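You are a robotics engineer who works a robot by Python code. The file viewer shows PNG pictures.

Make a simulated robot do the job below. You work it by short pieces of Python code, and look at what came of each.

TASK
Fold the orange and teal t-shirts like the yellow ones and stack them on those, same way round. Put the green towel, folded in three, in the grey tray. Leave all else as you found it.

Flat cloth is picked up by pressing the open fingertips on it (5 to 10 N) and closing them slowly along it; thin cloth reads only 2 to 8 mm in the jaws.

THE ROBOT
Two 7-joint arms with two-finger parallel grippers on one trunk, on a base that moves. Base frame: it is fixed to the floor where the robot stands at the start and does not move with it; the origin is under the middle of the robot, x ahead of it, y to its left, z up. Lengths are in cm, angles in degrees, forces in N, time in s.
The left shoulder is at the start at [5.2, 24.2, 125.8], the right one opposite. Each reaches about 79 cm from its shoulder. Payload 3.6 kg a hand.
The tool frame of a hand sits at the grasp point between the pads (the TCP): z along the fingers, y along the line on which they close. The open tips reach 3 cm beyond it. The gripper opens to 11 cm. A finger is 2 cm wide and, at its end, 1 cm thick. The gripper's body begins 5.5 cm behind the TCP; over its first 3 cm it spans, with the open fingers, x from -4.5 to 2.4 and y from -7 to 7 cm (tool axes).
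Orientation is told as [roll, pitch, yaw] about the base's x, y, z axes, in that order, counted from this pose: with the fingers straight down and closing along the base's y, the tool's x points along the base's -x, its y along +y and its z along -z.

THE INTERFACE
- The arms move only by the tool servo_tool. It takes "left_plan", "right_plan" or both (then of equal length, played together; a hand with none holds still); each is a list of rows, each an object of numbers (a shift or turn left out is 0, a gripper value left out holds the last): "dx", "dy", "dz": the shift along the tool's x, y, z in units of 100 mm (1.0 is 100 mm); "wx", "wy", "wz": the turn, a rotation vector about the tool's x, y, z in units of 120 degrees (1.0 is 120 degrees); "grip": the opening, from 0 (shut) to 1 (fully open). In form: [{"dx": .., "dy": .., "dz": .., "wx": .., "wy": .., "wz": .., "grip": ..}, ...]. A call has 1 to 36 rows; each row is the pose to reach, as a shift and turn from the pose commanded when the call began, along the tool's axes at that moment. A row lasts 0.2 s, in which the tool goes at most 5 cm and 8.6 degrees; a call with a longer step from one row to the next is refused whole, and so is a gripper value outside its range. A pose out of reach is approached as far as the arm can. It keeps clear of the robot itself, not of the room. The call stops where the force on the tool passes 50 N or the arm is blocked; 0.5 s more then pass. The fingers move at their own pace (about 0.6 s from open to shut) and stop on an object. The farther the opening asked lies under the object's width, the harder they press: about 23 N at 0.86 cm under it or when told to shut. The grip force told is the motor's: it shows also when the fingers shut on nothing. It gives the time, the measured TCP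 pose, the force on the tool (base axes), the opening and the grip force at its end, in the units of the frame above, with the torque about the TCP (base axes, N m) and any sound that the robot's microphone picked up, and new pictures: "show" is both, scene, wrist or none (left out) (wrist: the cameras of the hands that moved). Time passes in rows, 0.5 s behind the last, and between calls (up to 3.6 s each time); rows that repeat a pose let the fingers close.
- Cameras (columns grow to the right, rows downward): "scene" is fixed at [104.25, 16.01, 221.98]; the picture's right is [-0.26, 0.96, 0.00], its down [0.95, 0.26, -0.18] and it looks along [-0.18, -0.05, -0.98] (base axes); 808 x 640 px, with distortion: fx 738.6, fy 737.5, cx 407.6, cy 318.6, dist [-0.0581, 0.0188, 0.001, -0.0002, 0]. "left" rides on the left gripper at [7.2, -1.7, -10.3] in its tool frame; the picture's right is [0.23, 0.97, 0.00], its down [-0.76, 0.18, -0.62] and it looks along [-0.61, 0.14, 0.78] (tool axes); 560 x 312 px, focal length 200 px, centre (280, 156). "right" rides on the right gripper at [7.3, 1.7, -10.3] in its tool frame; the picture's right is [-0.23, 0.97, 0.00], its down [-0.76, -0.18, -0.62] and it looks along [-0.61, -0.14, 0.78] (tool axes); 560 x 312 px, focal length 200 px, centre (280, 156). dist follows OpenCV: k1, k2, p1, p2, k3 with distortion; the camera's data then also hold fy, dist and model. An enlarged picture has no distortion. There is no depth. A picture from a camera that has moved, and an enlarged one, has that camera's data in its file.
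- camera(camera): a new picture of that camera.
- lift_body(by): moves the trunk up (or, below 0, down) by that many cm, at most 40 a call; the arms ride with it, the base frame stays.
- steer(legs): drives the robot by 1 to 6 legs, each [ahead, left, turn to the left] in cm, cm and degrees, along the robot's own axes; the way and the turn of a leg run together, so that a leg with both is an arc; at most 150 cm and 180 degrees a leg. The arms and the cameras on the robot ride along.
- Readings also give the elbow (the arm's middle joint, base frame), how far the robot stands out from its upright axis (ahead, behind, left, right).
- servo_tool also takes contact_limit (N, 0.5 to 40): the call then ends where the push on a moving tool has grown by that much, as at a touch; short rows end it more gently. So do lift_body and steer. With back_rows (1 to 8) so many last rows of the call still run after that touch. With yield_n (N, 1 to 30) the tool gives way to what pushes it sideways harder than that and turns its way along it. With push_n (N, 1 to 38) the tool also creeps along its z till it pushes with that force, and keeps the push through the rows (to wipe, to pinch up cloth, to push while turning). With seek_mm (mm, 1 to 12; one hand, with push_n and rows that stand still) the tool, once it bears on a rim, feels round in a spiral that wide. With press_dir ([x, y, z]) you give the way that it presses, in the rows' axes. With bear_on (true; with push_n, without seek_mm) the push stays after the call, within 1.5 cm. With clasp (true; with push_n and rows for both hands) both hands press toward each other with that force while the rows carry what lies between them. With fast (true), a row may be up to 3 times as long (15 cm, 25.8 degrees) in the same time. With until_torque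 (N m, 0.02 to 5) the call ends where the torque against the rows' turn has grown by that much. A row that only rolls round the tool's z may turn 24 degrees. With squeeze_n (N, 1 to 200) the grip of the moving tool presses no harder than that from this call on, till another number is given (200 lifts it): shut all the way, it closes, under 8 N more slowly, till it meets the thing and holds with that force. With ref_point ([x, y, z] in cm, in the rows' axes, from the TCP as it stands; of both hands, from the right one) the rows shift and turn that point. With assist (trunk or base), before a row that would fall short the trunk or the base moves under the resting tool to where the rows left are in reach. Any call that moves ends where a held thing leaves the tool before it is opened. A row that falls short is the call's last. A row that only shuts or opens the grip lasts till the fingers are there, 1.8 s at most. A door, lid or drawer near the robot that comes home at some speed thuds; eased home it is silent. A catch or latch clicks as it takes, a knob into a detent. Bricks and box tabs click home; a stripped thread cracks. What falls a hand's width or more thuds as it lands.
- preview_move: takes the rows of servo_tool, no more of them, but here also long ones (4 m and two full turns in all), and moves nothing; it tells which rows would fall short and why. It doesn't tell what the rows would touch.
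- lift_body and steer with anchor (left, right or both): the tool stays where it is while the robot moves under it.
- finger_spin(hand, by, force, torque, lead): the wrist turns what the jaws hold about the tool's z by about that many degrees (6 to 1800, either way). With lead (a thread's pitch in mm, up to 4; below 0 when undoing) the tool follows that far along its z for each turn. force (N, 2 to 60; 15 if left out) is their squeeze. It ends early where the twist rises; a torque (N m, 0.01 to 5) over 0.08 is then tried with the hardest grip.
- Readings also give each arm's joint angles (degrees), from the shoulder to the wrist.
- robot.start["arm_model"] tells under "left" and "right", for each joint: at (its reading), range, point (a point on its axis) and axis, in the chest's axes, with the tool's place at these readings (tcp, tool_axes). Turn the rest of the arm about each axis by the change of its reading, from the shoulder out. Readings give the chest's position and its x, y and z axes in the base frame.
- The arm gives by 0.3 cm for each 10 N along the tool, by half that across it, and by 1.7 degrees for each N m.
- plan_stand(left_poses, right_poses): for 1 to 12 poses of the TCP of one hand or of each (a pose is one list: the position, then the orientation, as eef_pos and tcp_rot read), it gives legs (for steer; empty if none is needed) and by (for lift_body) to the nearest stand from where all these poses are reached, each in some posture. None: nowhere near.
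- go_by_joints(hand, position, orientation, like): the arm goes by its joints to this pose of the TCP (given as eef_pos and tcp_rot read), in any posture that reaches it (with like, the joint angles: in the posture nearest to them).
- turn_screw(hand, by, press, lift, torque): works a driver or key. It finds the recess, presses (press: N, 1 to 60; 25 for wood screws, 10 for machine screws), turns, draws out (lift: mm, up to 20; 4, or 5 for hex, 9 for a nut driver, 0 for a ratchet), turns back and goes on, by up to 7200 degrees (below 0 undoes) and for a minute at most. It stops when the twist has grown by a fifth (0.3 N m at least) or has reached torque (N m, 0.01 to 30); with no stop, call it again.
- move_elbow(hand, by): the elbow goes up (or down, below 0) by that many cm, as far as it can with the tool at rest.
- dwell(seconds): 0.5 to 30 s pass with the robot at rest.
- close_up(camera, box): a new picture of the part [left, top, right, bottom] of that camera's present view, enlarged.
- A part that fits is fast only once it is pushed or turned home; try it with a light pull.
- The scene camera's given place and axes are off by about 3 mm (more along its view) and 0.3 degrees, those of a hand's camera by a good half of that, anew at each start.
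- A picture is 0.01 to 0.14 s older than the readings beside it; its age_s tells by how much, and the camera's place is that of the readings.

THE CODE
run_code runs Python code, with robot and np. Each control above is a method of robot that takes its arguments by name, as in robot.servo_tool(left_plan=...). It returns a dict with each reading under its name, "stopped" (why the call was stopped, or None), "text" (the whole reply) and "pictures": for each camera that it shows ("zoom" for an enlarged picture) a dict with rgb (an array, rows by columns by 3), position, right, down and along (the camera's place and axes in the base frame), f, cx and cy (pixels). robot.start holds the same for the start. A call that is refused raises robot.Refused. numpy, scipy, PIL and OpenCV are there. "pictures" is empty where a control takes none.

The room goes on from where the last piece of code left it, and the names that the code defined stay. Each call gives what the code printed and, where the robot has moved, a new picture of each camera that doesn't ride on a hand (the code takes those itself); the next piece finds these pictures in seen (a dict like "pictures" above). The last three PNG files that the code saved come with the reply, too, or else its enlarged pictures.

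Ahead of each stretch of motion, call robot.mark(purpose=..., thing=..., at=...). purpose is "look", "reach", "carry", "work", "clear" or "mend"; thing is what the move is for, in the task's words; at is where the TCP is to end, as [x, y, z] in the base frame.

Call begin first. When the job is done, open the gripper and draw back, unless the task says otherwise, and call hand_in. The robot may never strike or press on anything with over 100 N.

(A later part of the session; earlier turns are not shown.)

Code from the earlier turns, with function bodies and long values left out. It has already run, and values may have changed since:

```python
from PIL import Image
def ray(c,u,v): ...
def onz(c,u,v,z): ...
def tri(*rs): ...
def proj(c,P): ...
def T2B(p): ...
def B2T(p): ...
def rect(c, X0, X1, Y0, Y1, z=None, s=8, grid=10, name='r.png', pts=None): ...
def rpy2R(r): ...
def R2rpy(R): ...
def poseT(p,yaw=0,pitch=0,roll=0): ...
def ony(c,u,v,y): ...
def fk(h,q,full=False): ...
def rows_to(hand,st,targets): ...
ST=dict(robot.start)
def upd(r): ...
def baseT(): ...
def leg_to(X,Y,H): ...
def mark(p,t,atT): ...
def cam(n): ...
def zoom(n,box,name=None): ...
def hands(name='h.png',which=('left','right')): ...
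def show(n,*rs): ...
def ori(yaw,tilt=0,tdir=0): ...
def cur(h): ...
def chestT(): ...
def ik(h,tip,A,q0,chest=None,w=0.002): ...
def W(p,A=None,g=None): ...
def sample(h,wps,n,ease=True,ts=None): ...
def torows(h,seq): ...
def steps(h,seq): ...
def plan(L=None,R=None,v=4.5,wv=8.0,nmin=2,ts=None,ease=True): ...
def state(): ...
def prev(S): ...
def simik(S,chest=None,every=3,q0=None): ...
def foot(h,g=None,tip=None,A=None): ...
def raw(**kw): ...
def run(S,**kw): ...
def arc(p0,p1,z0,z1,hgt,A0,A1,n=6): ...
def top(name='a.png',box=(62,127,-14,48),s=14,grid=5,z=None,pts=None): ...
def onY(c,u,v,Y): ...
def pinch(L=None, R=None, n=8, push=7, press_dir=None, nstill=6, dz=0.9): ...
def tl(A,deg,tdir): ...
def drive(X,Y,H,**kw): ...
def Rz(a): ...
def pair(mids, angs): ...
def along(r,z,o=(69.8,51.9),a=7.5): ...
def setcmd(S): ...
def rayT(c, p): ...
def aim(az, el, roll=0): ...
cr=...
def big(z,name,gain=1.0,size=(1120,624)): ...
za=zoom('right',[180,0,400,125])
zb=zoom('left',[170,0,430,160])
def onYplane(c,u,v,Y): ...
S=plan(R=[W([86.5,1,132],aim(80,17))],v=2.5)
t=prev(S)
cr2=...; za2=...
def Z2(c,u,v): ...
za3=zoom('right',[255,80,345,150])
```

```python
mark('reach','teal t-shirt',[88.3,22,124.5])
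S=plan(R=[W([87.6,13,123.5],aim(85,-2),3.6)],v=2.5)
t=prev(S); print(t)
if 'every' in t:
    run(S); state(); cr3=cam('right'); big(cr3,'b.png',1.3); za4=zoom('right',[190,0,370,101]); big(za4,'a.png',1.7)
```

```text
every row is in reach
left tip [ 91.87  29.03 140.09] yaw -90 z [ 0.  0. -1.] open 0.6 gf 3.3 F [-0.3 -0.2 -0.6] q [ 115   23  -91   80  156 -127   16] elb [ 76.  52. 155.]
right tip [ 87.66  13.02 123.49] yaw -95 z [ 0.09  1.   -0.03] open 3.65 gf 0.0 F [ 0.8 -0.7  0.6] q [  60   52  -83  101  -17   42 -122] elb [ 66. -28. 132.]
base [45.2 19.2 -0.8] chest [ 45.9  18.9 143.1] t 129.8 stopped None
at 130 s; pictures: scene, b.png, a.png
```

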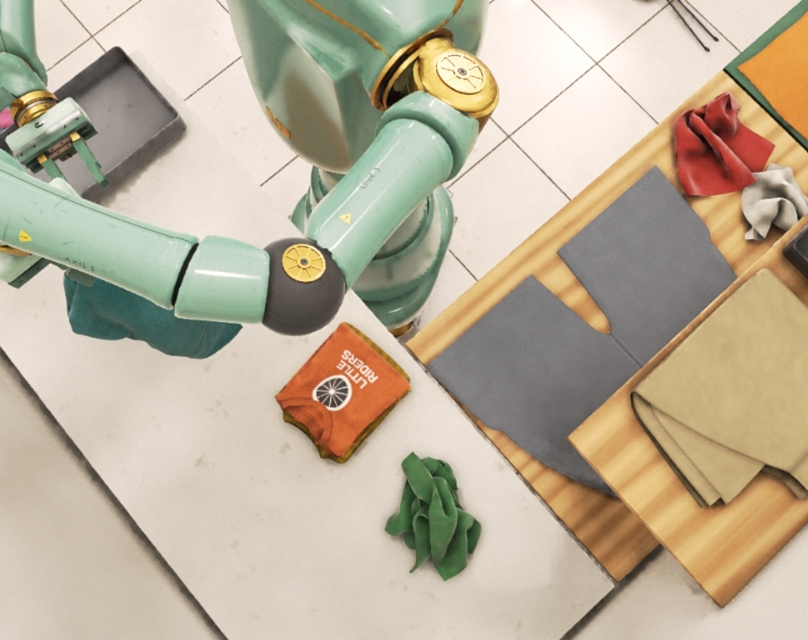

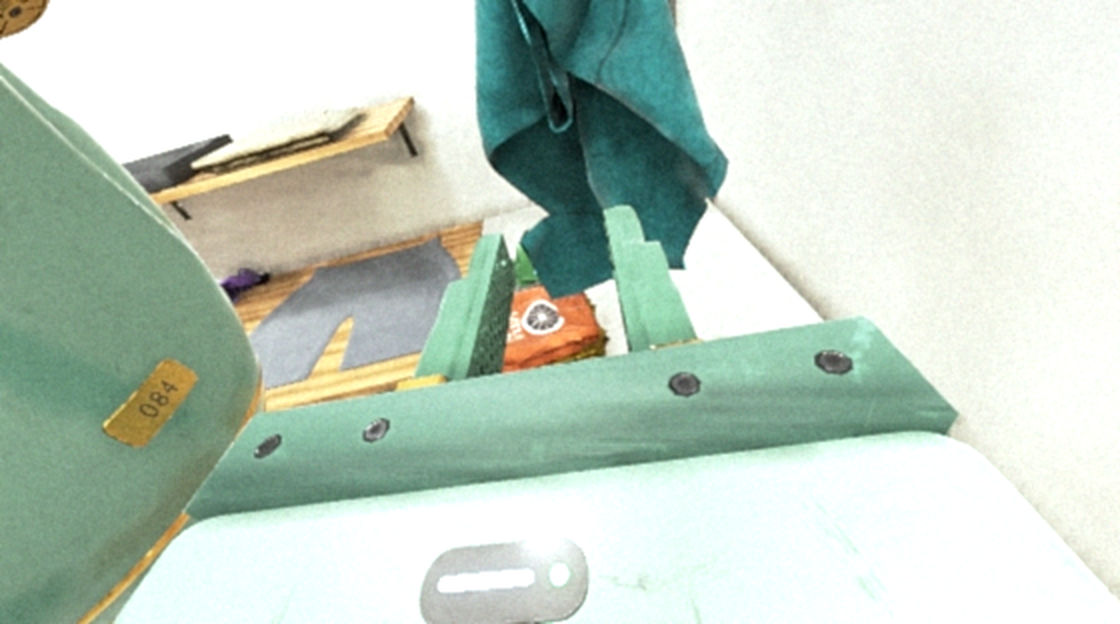

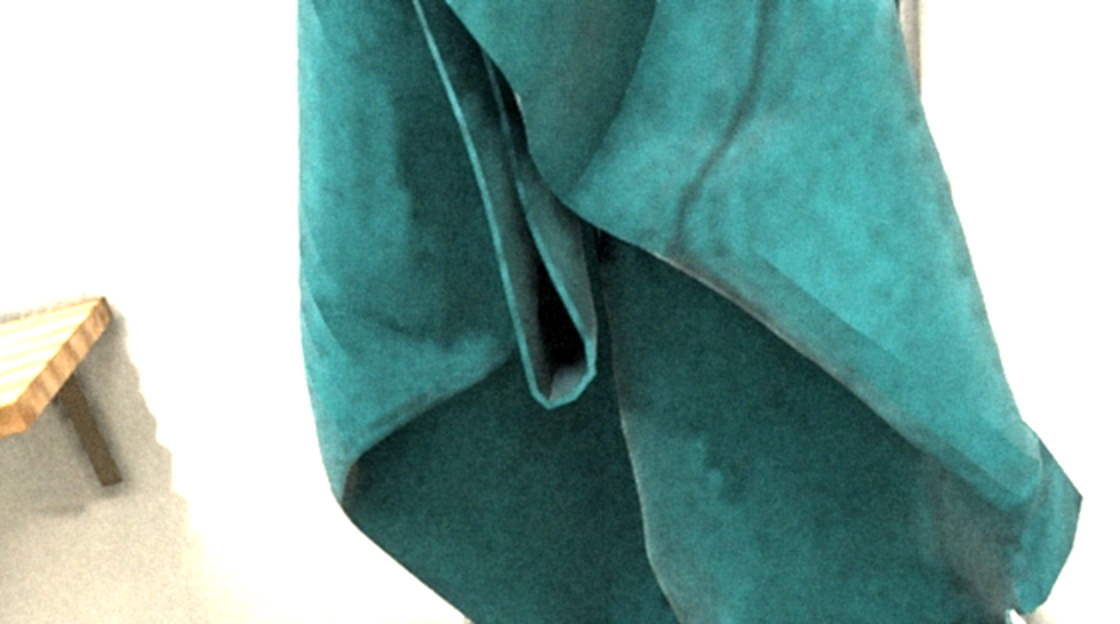

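```python
show('loop bottom',Z2(za3,448,508),Z2(za4,549,407))
show('loop right',Z2(za3,487,480),Z2(za4,594,368))
show('sleeve fold',Z2(za3,470,358),Z2(za4,566,204))
show('seam end',Z2(za3,553,394),Z2(za4,672,262))
show('side',Z2(za3,243,592),Z2(za4,343,503))
show('right bulge',Z2(za,726,290),Z2(za4,1081,497))
show('low corner',Z2(za,382,478),Z2(cr3,520,243))
show('low tip',Z2(za,445,595),Z2(cr3,553,297))
show('collar',Z2(za,682,495),Z2(cr3,685,268))
print(B2T(za4['position']), za3['f'],za4['f'])
def ang(c,a,b):
    d1=Z2(c,*a)[1];d2=Z2(c,*b)[1]; return np.degrees(np.arccos(d1@d2))
print(ang(za3,(430,480),(489,480)),ang(za4,(527,375),(597,368)))
```

```text
loop bottom [ 88.78  27.5  123.47] [0.04 0.04]
loop right [ 89.94  28.56 123.66] [0.01 0.01]
sleeve fold [ 89.91  26.55 127.09] [0.01 0.01]
seam end [ 92.6   33.19 124.31] [0.04 0.04]
side [ 83.27  31.88 121.33] [0.03 0.03]
right bulge [ 97.59  21.6  121.  ] [0.14 0.14]
low corner [ 82.93  35.67 111.82] [0.02 0.02]
low tip [ 84.14  38.32 102.28] [0.11 0.11]
collar [ 96.33  26.28 110.88] [0.15 0.15]
[ 88.09780243  -0.16033642 131.16      ] 890.7 617.3
1.882300386781507 2.9399033427124195
at 130 s; pictures: none, as the robot has not moved
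```

```python
S=plan(R=[W([88.4,21,125.2],aim(85,0),3.6)],v=2.0)
run(S); state(); cr4=cam('right'); big(cr4,'b.png',1.3); za5=zoom('right',[180,30,380,142]); big(za5,'a.png',1.7); zl=zoom('left',[170,60,390,184]); big(zl,'c.png',1.5)
```

```text
left tip [ 91.88  29.03 140.08] yaw -90 z [ 0.  0. -1.] open 0.6 gf 3.1 F [-0.1 -0.3 -0.7] q [ 115   23  -91   80  156 -127   16] elb [ 76.  52. 155.]
right tip [ 88.35  21.06 125.12] yaw -95 z [ 0.09  1.   -0.  ] open 3.65 gf 0.2 F [ 0.7 -0.7  0.9] q [  61   41  -83  100  -17   31 -116] elb [ 70. -24. 131.]
base [45.2 19.2 -0.8] chest [ 45.9  18.9 143.1] t 131.4 stopped None
at 131 s; pictures: scene, b.png, a.png, c.png
```

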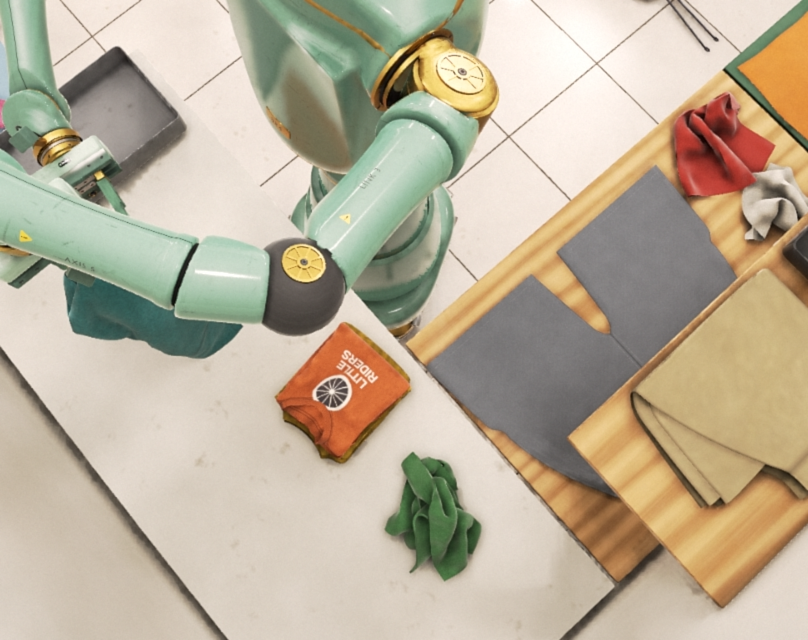

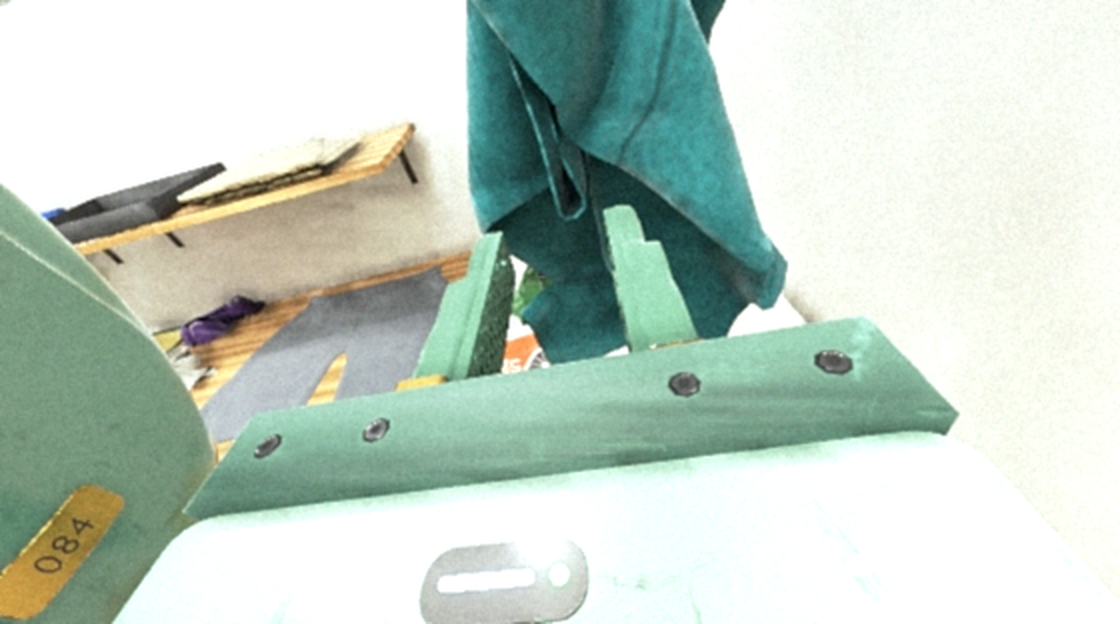

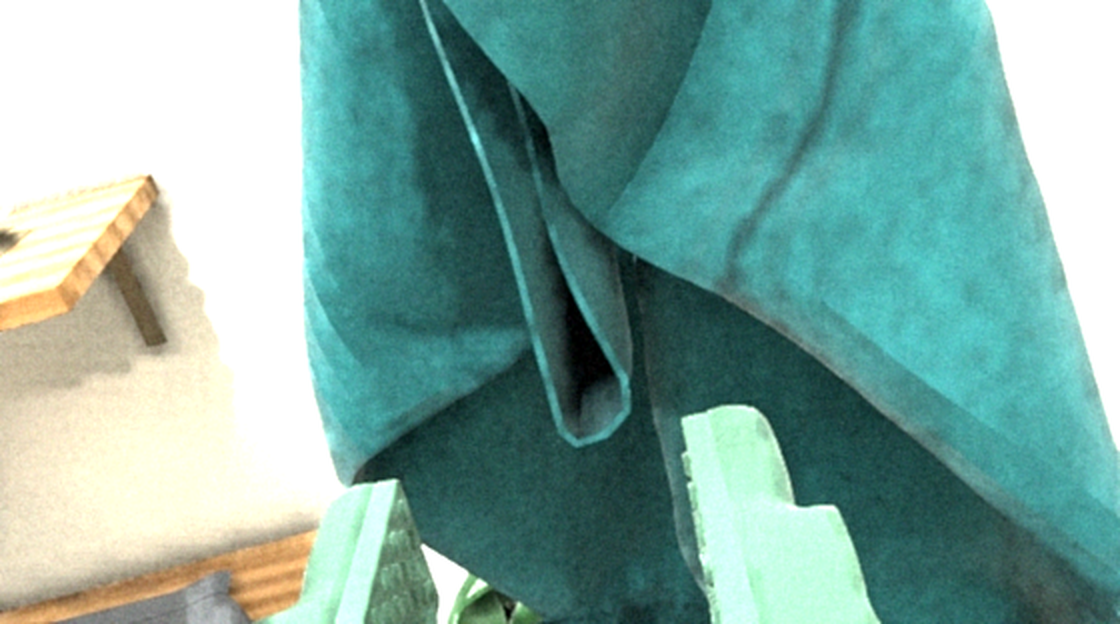

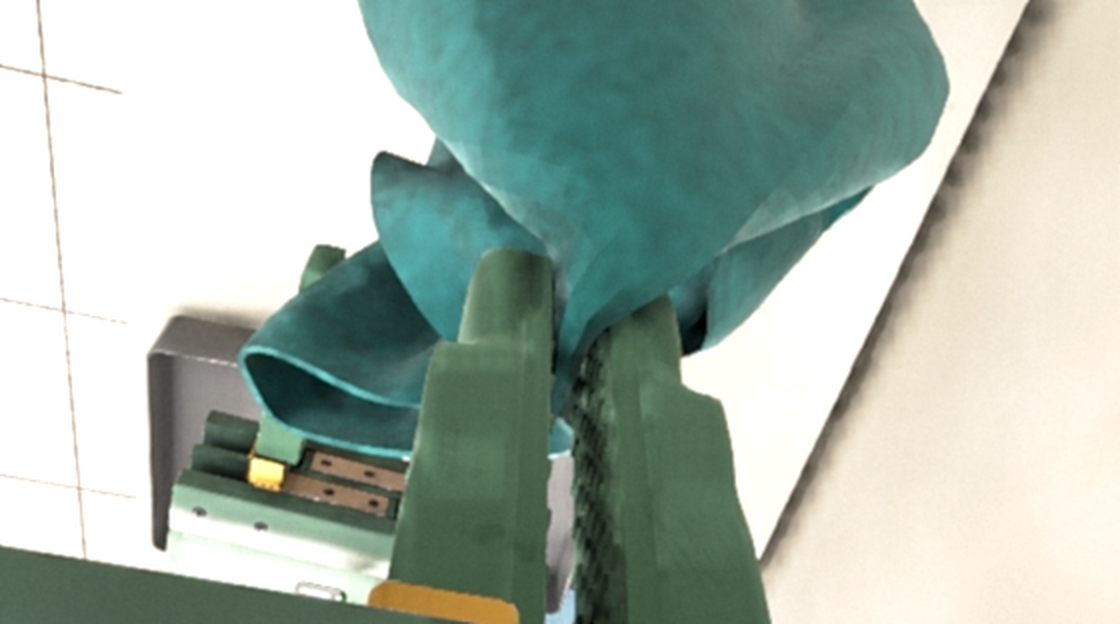

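```python
show('loop bottom',Z2(za3,448,508),Z2(za4,549,407),Z2(za5,579,445))
show('loop bottom',Z2(za4,549,407),Z2(za5,579,445))
show('loop right',Z2(za4,594,368),Z2(za5,628,408))
show('loop kink',Z2(za4,594,340),Z2(za5,627,378))
show('sleeve fold',Z2(za4,566,204),Z2(za5,603,233))
show('seam end',Z2(za4,672,262),Z2(za5,720,294))
show('side',Z2(za4,343,503),Z2(za5,352,483))
```

```text
loop bottom [ 88.71  25.73 123.95] [0.09 0.03 0.06]
loop bottom [ 88.75  25.71 123.92] [0.01 0.01]
loop right [ 89.73  25.46 124.47] [0.02 0.02]
loop kink [ 89.83  25.64 124.91] [0.03 0.03]
sleeve fold [ 89.9   26.11 127.15] [0.02 0.02]
seam end [ 91.59  25.95 125.78] [0.01 0.01]
side [ 83.04  33.33 120.86] [0.02 0.02]
at 131 s; pictures: none, as the robot has not moved
```

```python
mark('reach','teal t-shirt',[89.1,25.2,124.6])
S=plan(R=[W([88.95,23.8,124.5],aim(85,0),2.9),W([89.3,28.2,124.55],aim(85,0),2.9)],v=1.5)
run(S); za6=zoom('right',[180,50,380,162]); big(za6,'a.png',1.7)
```

```text
at 133 s; pictures: scene, a.png
```

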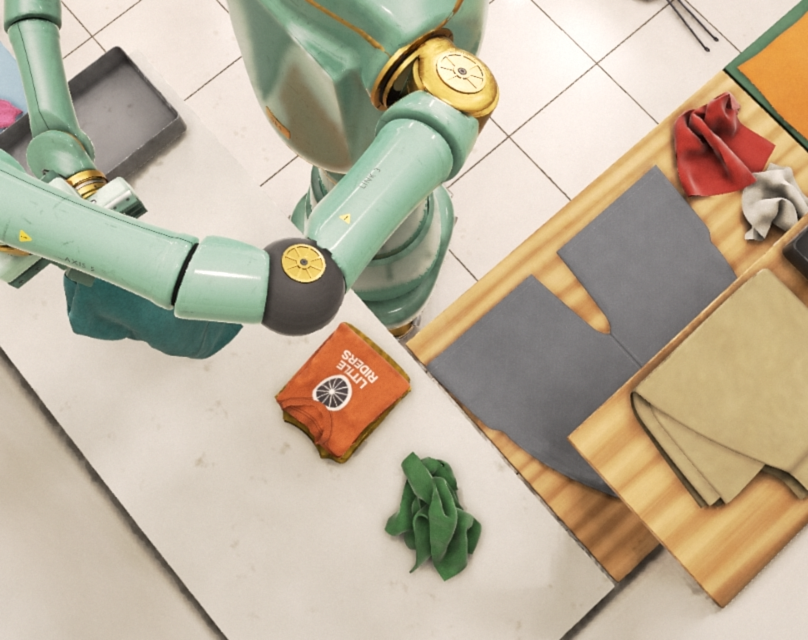

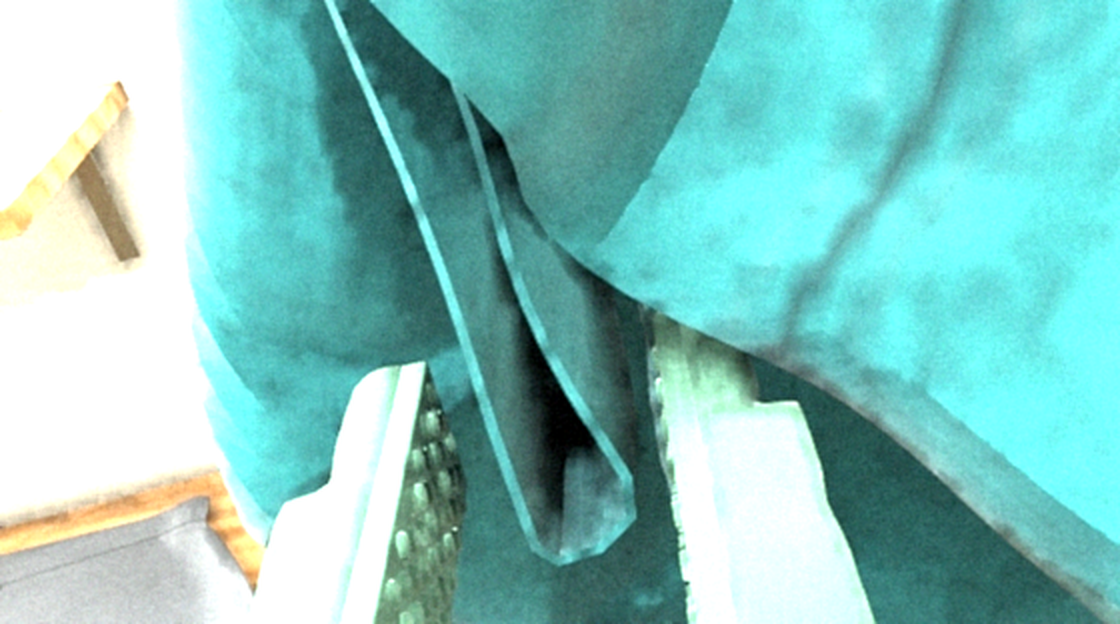

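```python
raw(right_plan=[dict(grip=0.)]*2); state()
mark('work','teal t-shirt',[86,19,141])
S=plan(L=[W([92.3,31,139]),W([93,34,137])],R=[W([87.5,21.5,128.5],aim(85,-25)),W([86,21,137.5],aim(87,-60))],v=2.2,wv=6)
t=prev(S); print(t)
if 'every' in t: run(S); state(); hands()
```

```text
left tip [ 91.87  29.04 140.08] yaw -90 z [ 0.  0. -1.] open 0.6 gf 2.8 F [-0.2 -0.1 -0.7] q [ 115   23  -91   80  156 -127   16] elb [ 76.  52. 155.]
right tip [ 89.26  28.16 124.56] yaw -95 z [ 0.09  1.   -0.  ] open 0.26 gf 23.1 F [ 0.6 -0.8  0.7] q [  62   29  -84   94  -15   25 -115] elb [ 73. -18. 130.]
base [45.2 19.2 -0.8] chest [ 45.9  18.9 143.2] t 133.9 stopped None
every row is in reach
left tip [ 92.99  34.04 136.94] yaw -90 z [ 0.  0. -1.] open 0.6 gf 3.2 F [-0.5 -0.7 -0.4] q [ 110   30  -90   84  151 -126   11] elb [ 75.  56. 153.]
right tip [ 85.98  20.96 137.48] yaw -93 z [ 0.03  0.5  -0.87] open 0.26 gf 22.8 F [ 0.7 -0.1  0. ] q [ 144   13 -134  100  -26   49  -62] elb [ 68. -10. 167.]
base [45.2 19.2 -0.8] chest [ 45.9  18.9 143.2] t 137.1 stopped None
at 137 s; pictures: scene, h.png
```

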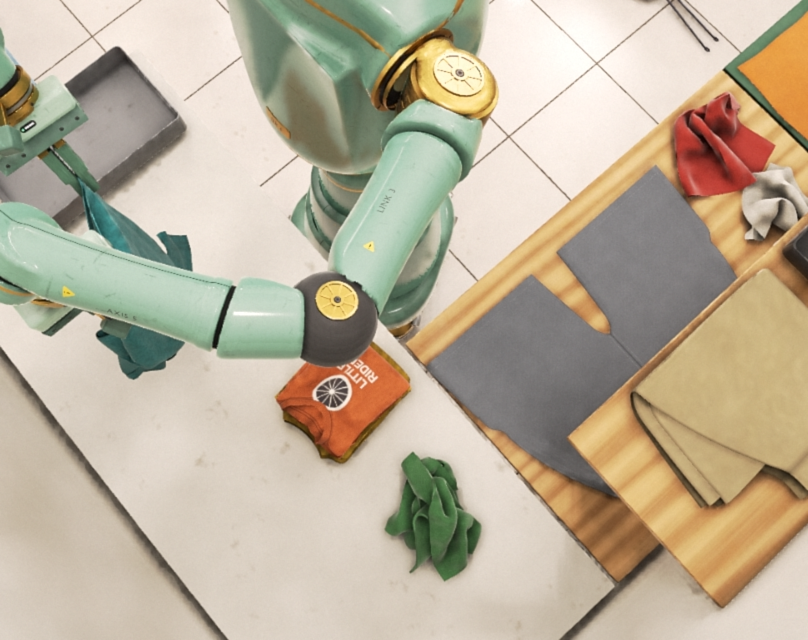

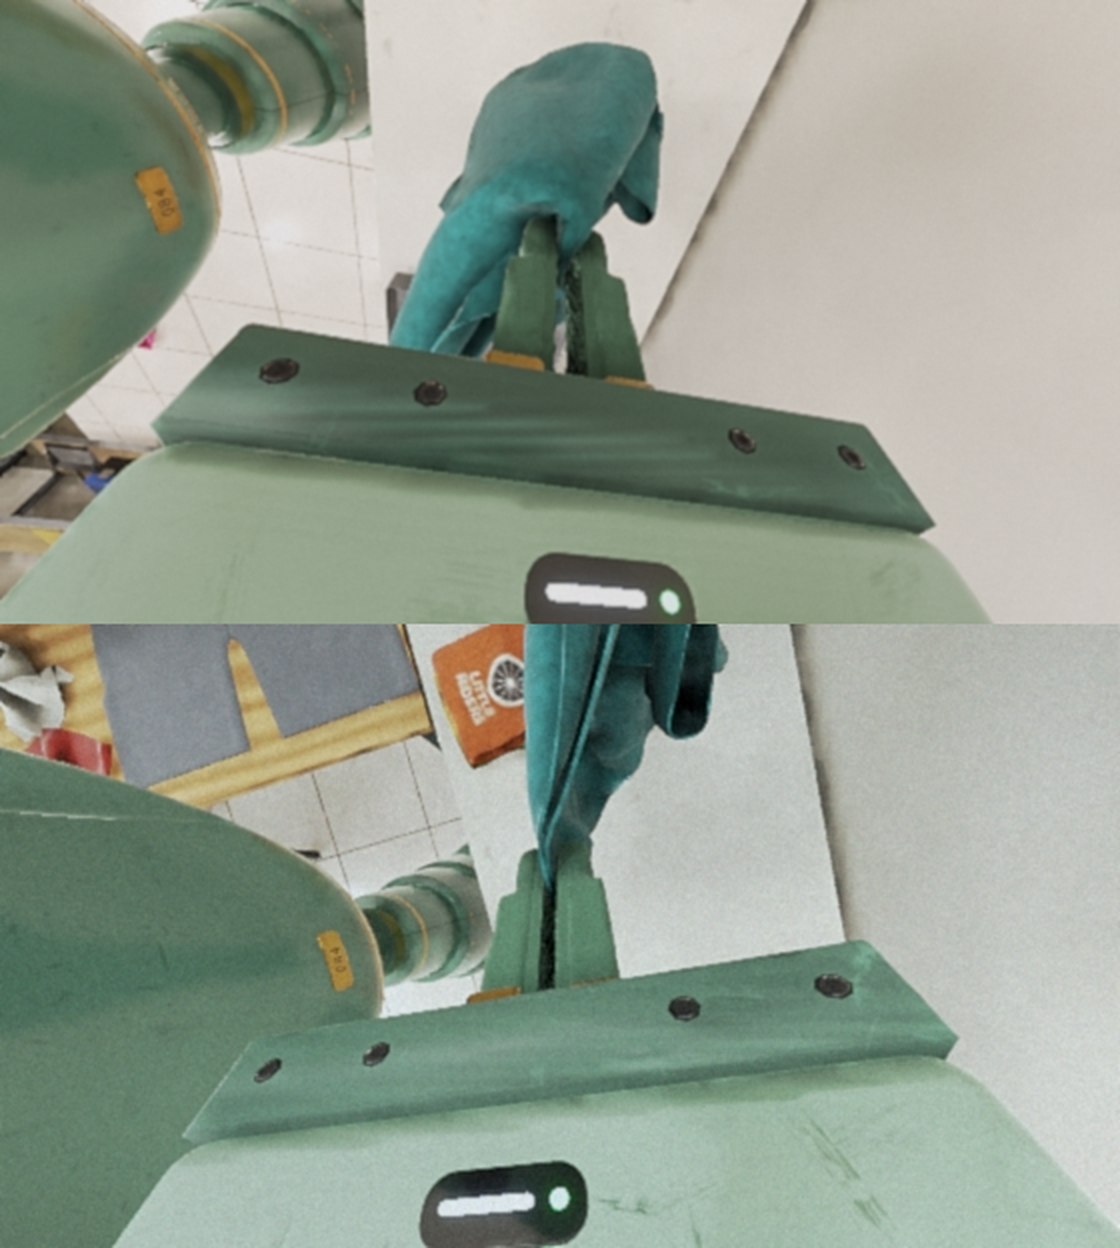

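```python
mark('reach','teal t-shirt',[84,45,117])
S=plan(L=[W([93,35,137.5],None,4.5),W([92,44,136],aim(-85,-70,180),4.5),W([85,45,117],aim(-72,-25,180),4.0)],
       R=[W([86,21,137.5]),W([87,19,139],aim(88,-70)),W([89,17,140],aim(90,-85))],ts=[0,3,7,16],nmin=18)
t=prev(S); print(t)
if 'every' in t:
    run(S); upd(robot.dwell(seconds=1)); state(); cl,cr=hands(); zc=zoom('scene',[0,120,270,340],'c.png')
```

```text
every row is in reach
left tip [ 85.08  44.99 117.06] yaw -72 z [ 0.28 -0.86 -0.42] open 3.96 gf 0.1 F [-0.  -0.4  0. ] q [ 36  81 -61 106 164 -48 -83] elb [ 54.  73. 138.]
right tip [ 89.06  17.03 139.98] yaw -90 z [ 0.    0.09 -1.  ] open 0.26 gf 23.0 F [ 0.1 -0.3 -0.5] q [ 140    5 -127   80  -58   88  -66] elb [ 69.  -6. 166.]
base [45.2 19.2 -0.8] chest [ 45.9  18.9 143.2] t 142.7 stopped None
at 144 s; pictures: scene, h.png, c.png
```

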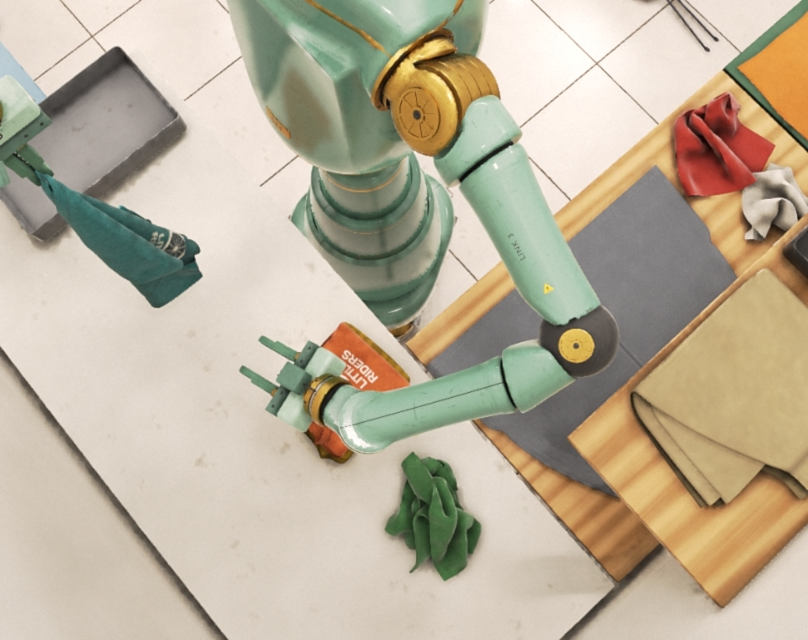

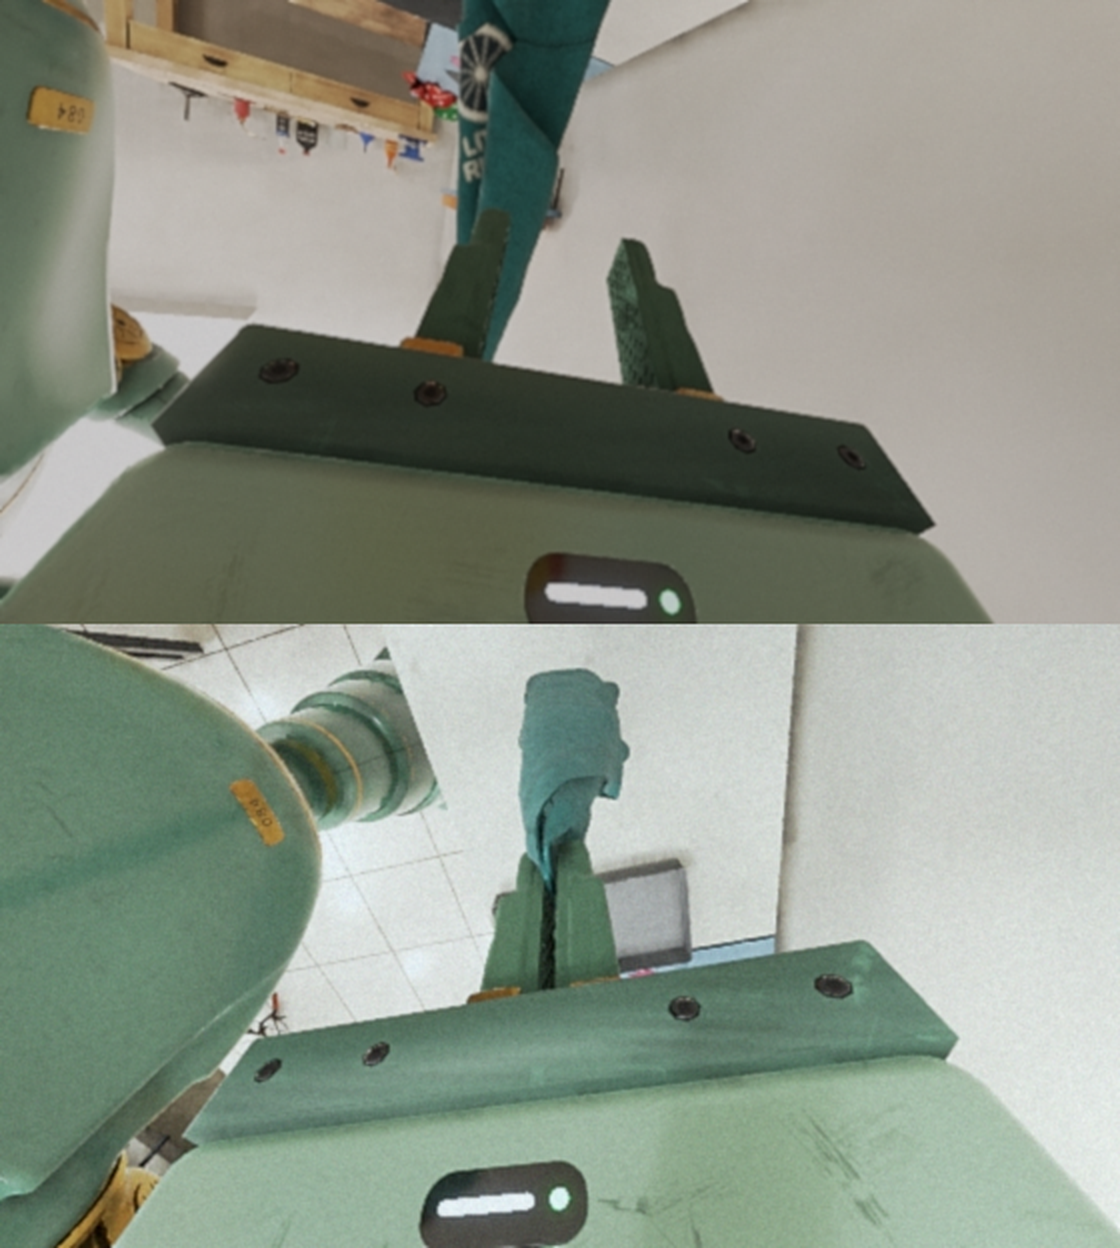

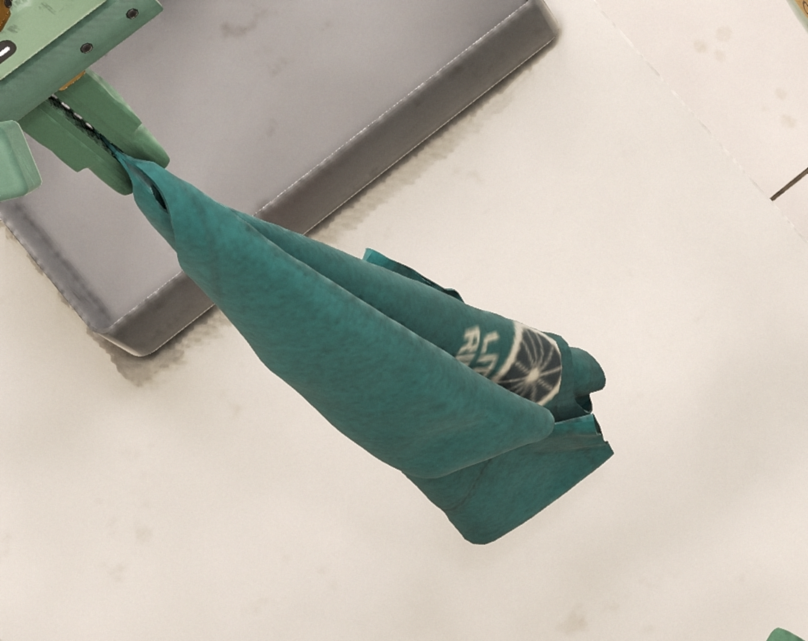

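```python
zl=zoom('left',[160,0,380,124]); big(zl,'a.png',2.0)
zr=zoom('right',[200,10,370,106]); big(zr,'b.png',1.2)
zc=zoom('scene',[100,200,220,315]); big(zc,'c.png',1.6,(808,640))
```

```text
at 145 s; pictures: a.png, b.png, c.png
```

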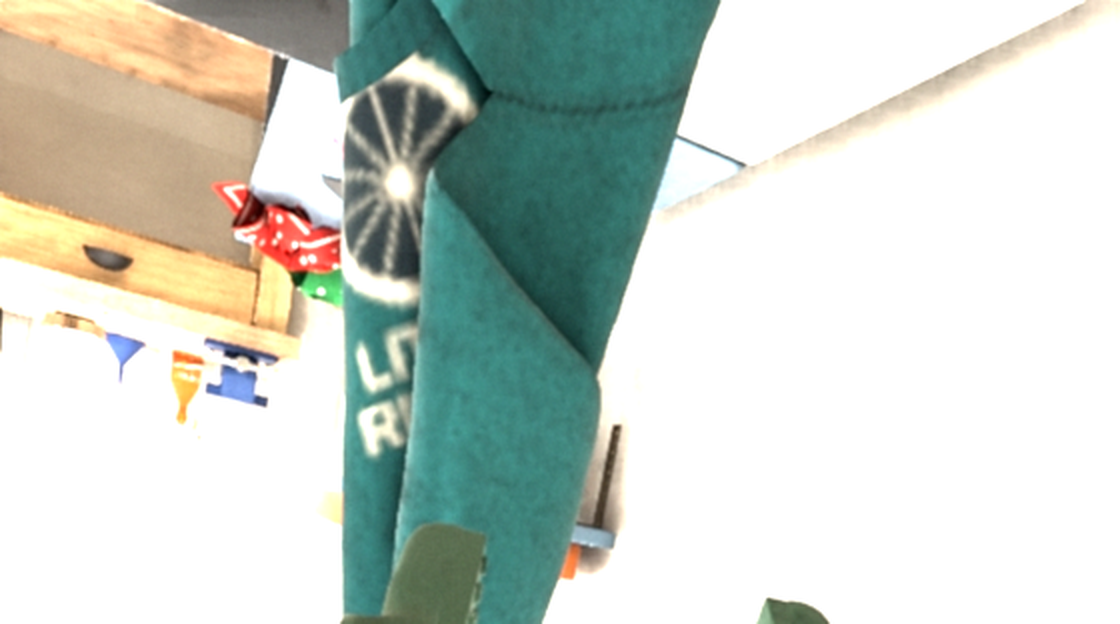

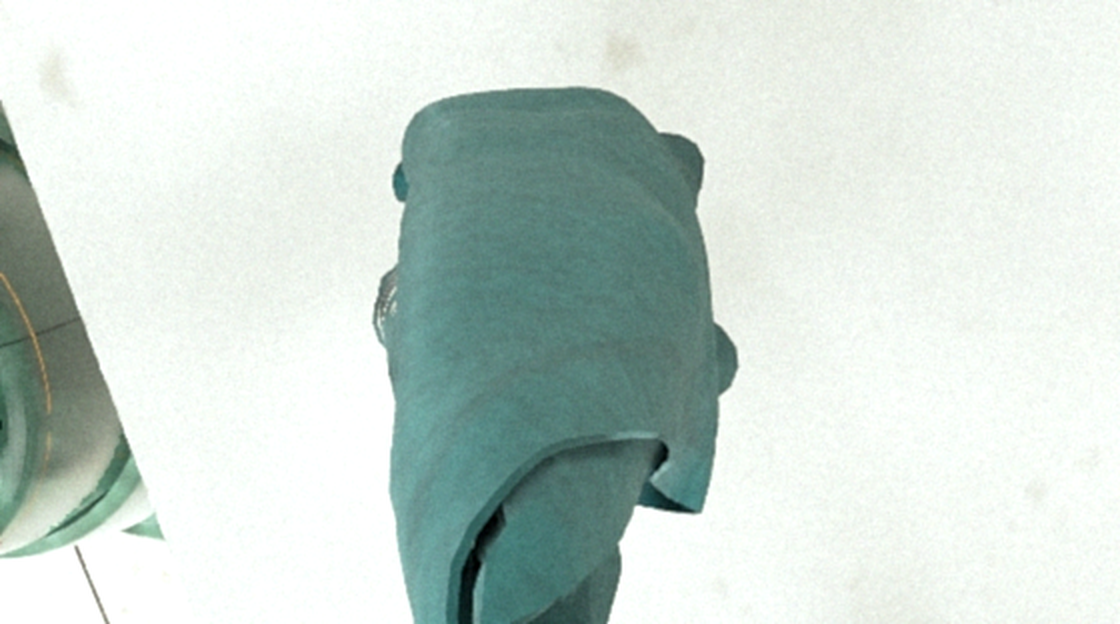

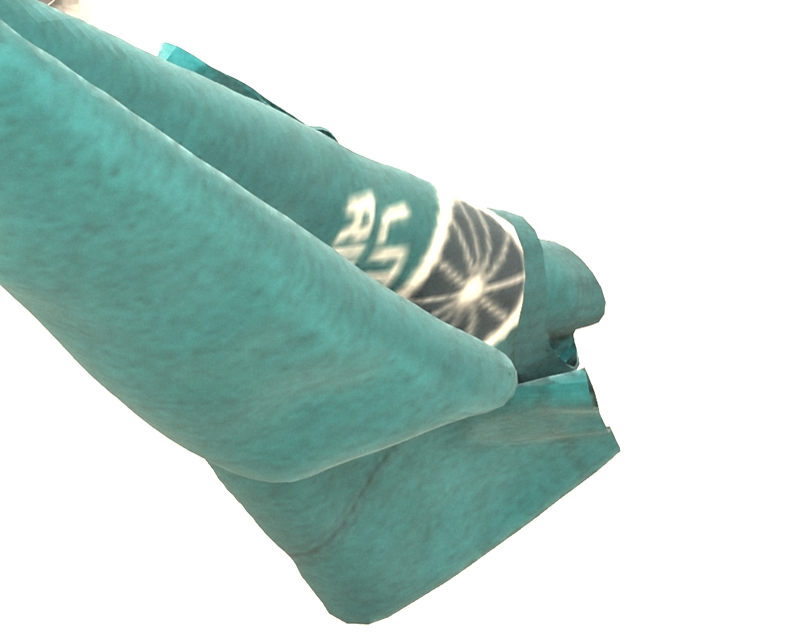

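```python
for n,uv in dict(A=(700,512),a2=(655,480),a3=(668,455),a4=(655,435),edge=(712,430),top=(590,88)).items():
    print(n,[B2T(onz(zr,uv[0]/2,uv[1]/2,z)).round(1) for z in (130,120,112,108)])
show('seam fold',ray(zc,516,385),Z2(zl,432,172))
show('seam wrap',ray(zc,275,482),Z2(zl,598,378))
show('wheel',ray(zc,472,292),Z2(zl,398,181))
show('armpit',ray(zc,392,450),Z2(zl,492,95))
show('sleeve seam',ray(zc,294,556),Z2(zl,686,95))
for p in ([89,17,140],[78,20,140],[74,24,140],[74,18,140]):
    q=ST['right_joint angles']; out=[]
    for yaw in range(-90,91,15):
        q,ep,ea,el=ik('right',p,ori(yaw),q); 
        if ep+ea<0.5: last=(yaw,q.round(0),el.round(0))
    print(p,last)
```

```text
A [array([ 91.8,  16.4, 130. ]), array([ 92.3,  13.6, 120. ]), array([ 92.8,  11.4, 112. ]), array([ 93. ,  10.3, 108. ])]
a2 [array([ 91.1,  17.1, 130. ]), array([ 91.4,  14.6, 120. ]), array([ 91.5,  12.7, 112. ]), array([ 91.6,  11.7, 108. ])]
a3 [array([ 91.4,  17.5, 130. ]), array([ 91.8,  15.2, 120. ]), array([ 92. ,  13.3, 112. ]), array([ 92.2,  12.4, 108. ])]
a4 [array([ 91.3,  17.9, 130. ]), array([ 91.5,  15.7, 120. ]), array([ 91.8,  14. , 112. ]), array([ 91.9,  13.1, 108. ])]
edge [array([ 92.3,  17.7, 130. ]), array([ 92.9,  15.5, 120. ]), array([ 93.5,  13.7, 112. ]), array([ 93.7,  12.9, 108. ])]
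top [array([ 91.1,  23.1, 130. ]), array([ 91.4,  23.1, 120. ]), array([ 91.5,  23.1, 112. ]), array([ 91.6,  23.1, 108. ])]
seam fold [ 85.93  23.48 105.72] [0.33 0.33]
seam wrap [ 92.7   23.01 110.11] [0.12 0.12]
wheel [ 85.32  20.28 105.43] [0.19 0.19]
armpit [ 89.19  20.79 101.92] [1.45 1.45]
sleeve seam [94.98 20.67 99.45] [0.23 0.23]
[89, 17, 140] (15, array([ 134.,    5., -119.,   77.,  -72.,   99., -169.]), array([ 71.,  -6., 164.]))
[78, 20, 140] (30, array([ 139.,    8., -108.,   98.,  -71.,   94., -162.]), array([ 69.,  -7., 166.]))
[74, 24, 140] (45, array([ 138.,    3., -101.,   98.,  -72.,   94., -169.]), array([ 69.,  -4., 166.]))
[74, 18, 140] (45, array([ 140.,   13., -104.,  108.,  -72.,   93., -170.]), array([ 68., -10., 166.]))
at 145 s; pictures: none, as the robot has not moved
```

```python
mark('reach','teal t-shirt',[85,38,120])
S=plan(R=[W([83,18,140],ori(-25)),W([76,19,140],ori(40))],L=[W([86,42,117],aim(-100,-28,180)),W([85,37.5,117],aim(-133,-28,180))],ts=[0,1,2],wv=6)
t=prev(S); print(t,len(S['left']))
if 'every' in t:
    run(S); upd(robot.dwell(seconds=1)); state(); cl,cr=hands(); zc=zoom('scene',[60,80,300,300]); big(zc,'c.png',1.4,(808,640)); zl=zoom('left',[170,0,410,135]); big(zl,'a.png',1.8)
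```

```text
left hand would fall short: row 21, 22, 23, 24, 25 (row 21: joint 5 at its end (1 is at the shoulder); short by 0.8 cm and 4.0 degrees; another posture of the arm reaches the last pose; with assist the robot looks for a place from which the rows are in reach) 25
at 145 s; pictures: scene
```

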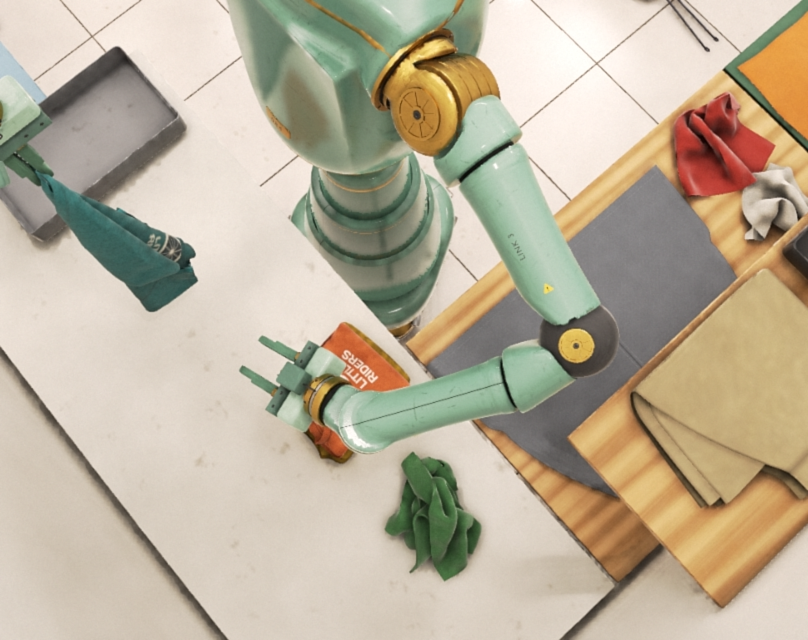

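```python
q0=ST['left_joint angles']
for az in(-110,-122,-135):
  for el in (-20,-35,-50,-60):
    q=q0
    for t in np.linspace(0,1,6)[1:]:
        q,ep,ea,e=ik('left',np.array([85,45,117])*(1-t)+np.array([77,26,111])*t,aim(-72+(az+72)*t,-25+(el+25)*t,180),q)
    print(az,el,q.round(0),round(ep,1),round(ea,1),e.round(0))
print()
rng=np.random.default_rng(0)
for roll in(180,0):
  sols=[]
  for k in range(14):
    s=np.array(q0,float); s[4:]=rng.uniform(-150,150,3)
    q,ep,ea,e=ik('left',[77,26,111],aim(-133,-28,roll),s)
    if ep+ea<0.3: sols.append(tuple((q/5).round(0)*5)+tuple(e.round(0)))
  for s in sorted(set(sols)): print(roll,np.array(s))
```

```text
-110 -20 [ 44.  49. -73.  99. 152. -68. -77.] 0.0 0.0 [ 64.  65. 127.]
-110 -35 [ 52.  51. -77. 108. 132. -63. -58.] 0.0 0.0 [ 66.  65. 130.]
-110 -50 [ 59.  49. -81. 115. 115. -68. -35.] 0.0 0.0 [ 68.  64. 132.]
-110 -60 [ 63.  46. -83. 118. 108. -76. -21.] 0.0 0.0 [ 70.  63. 132.]
-122 -20 [ 49.  43. -75.  89. 158. -85. -74.] 0.0 0.0 [ 67.  62. 127.]
-122 -35 [ 55.  45. -78. 100. 141. -78. -62.] 0.0 0.0 [ 68.  63. 130.]
-122 -50 [ 61.  45. -81. 109. 125. -78. -45.] 0.0 0.0 [ 70.  63. 131.]
-122 -60 [ 65.  42. -83. 113. 116. -82. -33.] 0.0 0.0 [ 71.  62. 132.]
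-135 -20 [  53.   35.  -76.   79.  164. -103.  -71.] 0.0 0.0 [ 70.  58. 127.]
-135 -35 [ 58.  38. -79.  91. 148. -93. -65.] 0.0 0.0 [ 71.  60. 130.]
-135 -50 [ 63.  39. -82. 102. 133. -89. -53.] 0.0 0.0 [ 72.  60. 131.]
-135 -60 [ 66.  38. -84. 108. 123. -90. -43.] 0.0 0.0 [ 72.  60. 133.]

180 [  35.   30.  -45.   85.  145. -120.  -45.   66.   56.  121.]
180 [  40.   35.  -55.   85. -105.  110.   55.   67.   58.  123.]
180 [ 45.  35. -60.  85. -95. 105.  55.  68.  59. 125.]
180 [ 50.  35. -70.  85. -90. 100.  55.  69.  59. 127.]
180 [  50.   35.  -70.   85.  150. -100.  -65.   69.   59.  127.]
180 [ 55.  40. -80.  85. 155. -95. -70.  70.  60. 128.]
180 [ 60.  40. -85.  85. -75.  90.  55.  71.  60. 130.]
180 [  70.   40. -100.   85.  165.  -85.  -80.   73.   60.  133.]
180 [  75.   40. -105.   85.  -60.   80.   50.   73.   60.  135.]
180 [  80.   35. -115.   85.  -50.   75.   45.   74.   59.  137.]
180 [  95.   25. -140.   85. -160.  -70. -115.   77.   54.  143.]
180 [  95.   30. -135.   85.  -25.   70.   30.   77.   56.  142.]
0 [  45.   35.  -60.   85.  -95.  105. -125.   68.   59.  125.]
0 [  50.   35.  -65.   85.  -90.  100. -125.   69.   59.  126.]
0 [  55.   40.  -75.   85.  -85.   95. -125.   70.   60.  128.]
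0 [ 55.  40. -75.  85. 155. -95. 110.  70.  60. 128.]
0 [ 55.  40. -75.  85. 155. -95. 115.  70.  60. 127.]
0 [ 55.  40. -75.  85. 155. -95. 115.  70.  60. 128.]
0 [ 60.  40. -85.  85. 160. -90. 105.  71.  60. 131.]
0 [ 60.  40. -80.  85. 155. -90. 110.  71.  60. 129.]
0 [  75.   35. -110.   85.  -55.   80. -135.   74.   59.  136.]
0 [  95.   20. -145.   85. -155.  -70.   60.   78.   53.  144.]
at 145 s; pictures: none, as the robot has not moved
```

```python
S=plan(R=[W([83,18,140],ori(-25)),W([76,19,140],ori(40))],L=[W([86,42,118],aim(-100,-38,180)),W([84.5,35.5,119.5],aim(-131,-42,180))],ts=[0,1,2],wv=6)
t=prev(S); print(t,len(S['left']))
if 'every' in t:
    run(S); upd(robot.dwell(seconds=2)); state(); cl,cr=hands(); zc=zoom('scene',[60,80,300,300]); big(zc,'c.png',1.4,(808,640)); zl=zoom('left',[170,0,410,135]); big(zl,'a.png',1.8)
```

```text
every row is in reach 25
left tip [ 84.47  35.52 119.41] yaw -131 z [-0.48 -0.56 -0.67] open 3.96 gf 0.1 F [0.1 0.1 0.1] q [  68   46  -71   86  159 -114  -54] elb [ 71.  63. 135.]
right tip [ 76.02  18.96 140.06] yaw 40 z [-0.01 -0.   -1.  ] open 0.26 gf 23.1 F [ 0.1 -0.3 -0.4] q [ 140   11 -106  103  -71   93 -169] elb [ 69.  -9. 166.]
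base [45.2 19.2 -0.8] chest [ 45.9  18.9 143.2] t 152.7 stopped None
at 153 s; pictures: scene, h.png, c.png, a.png
```

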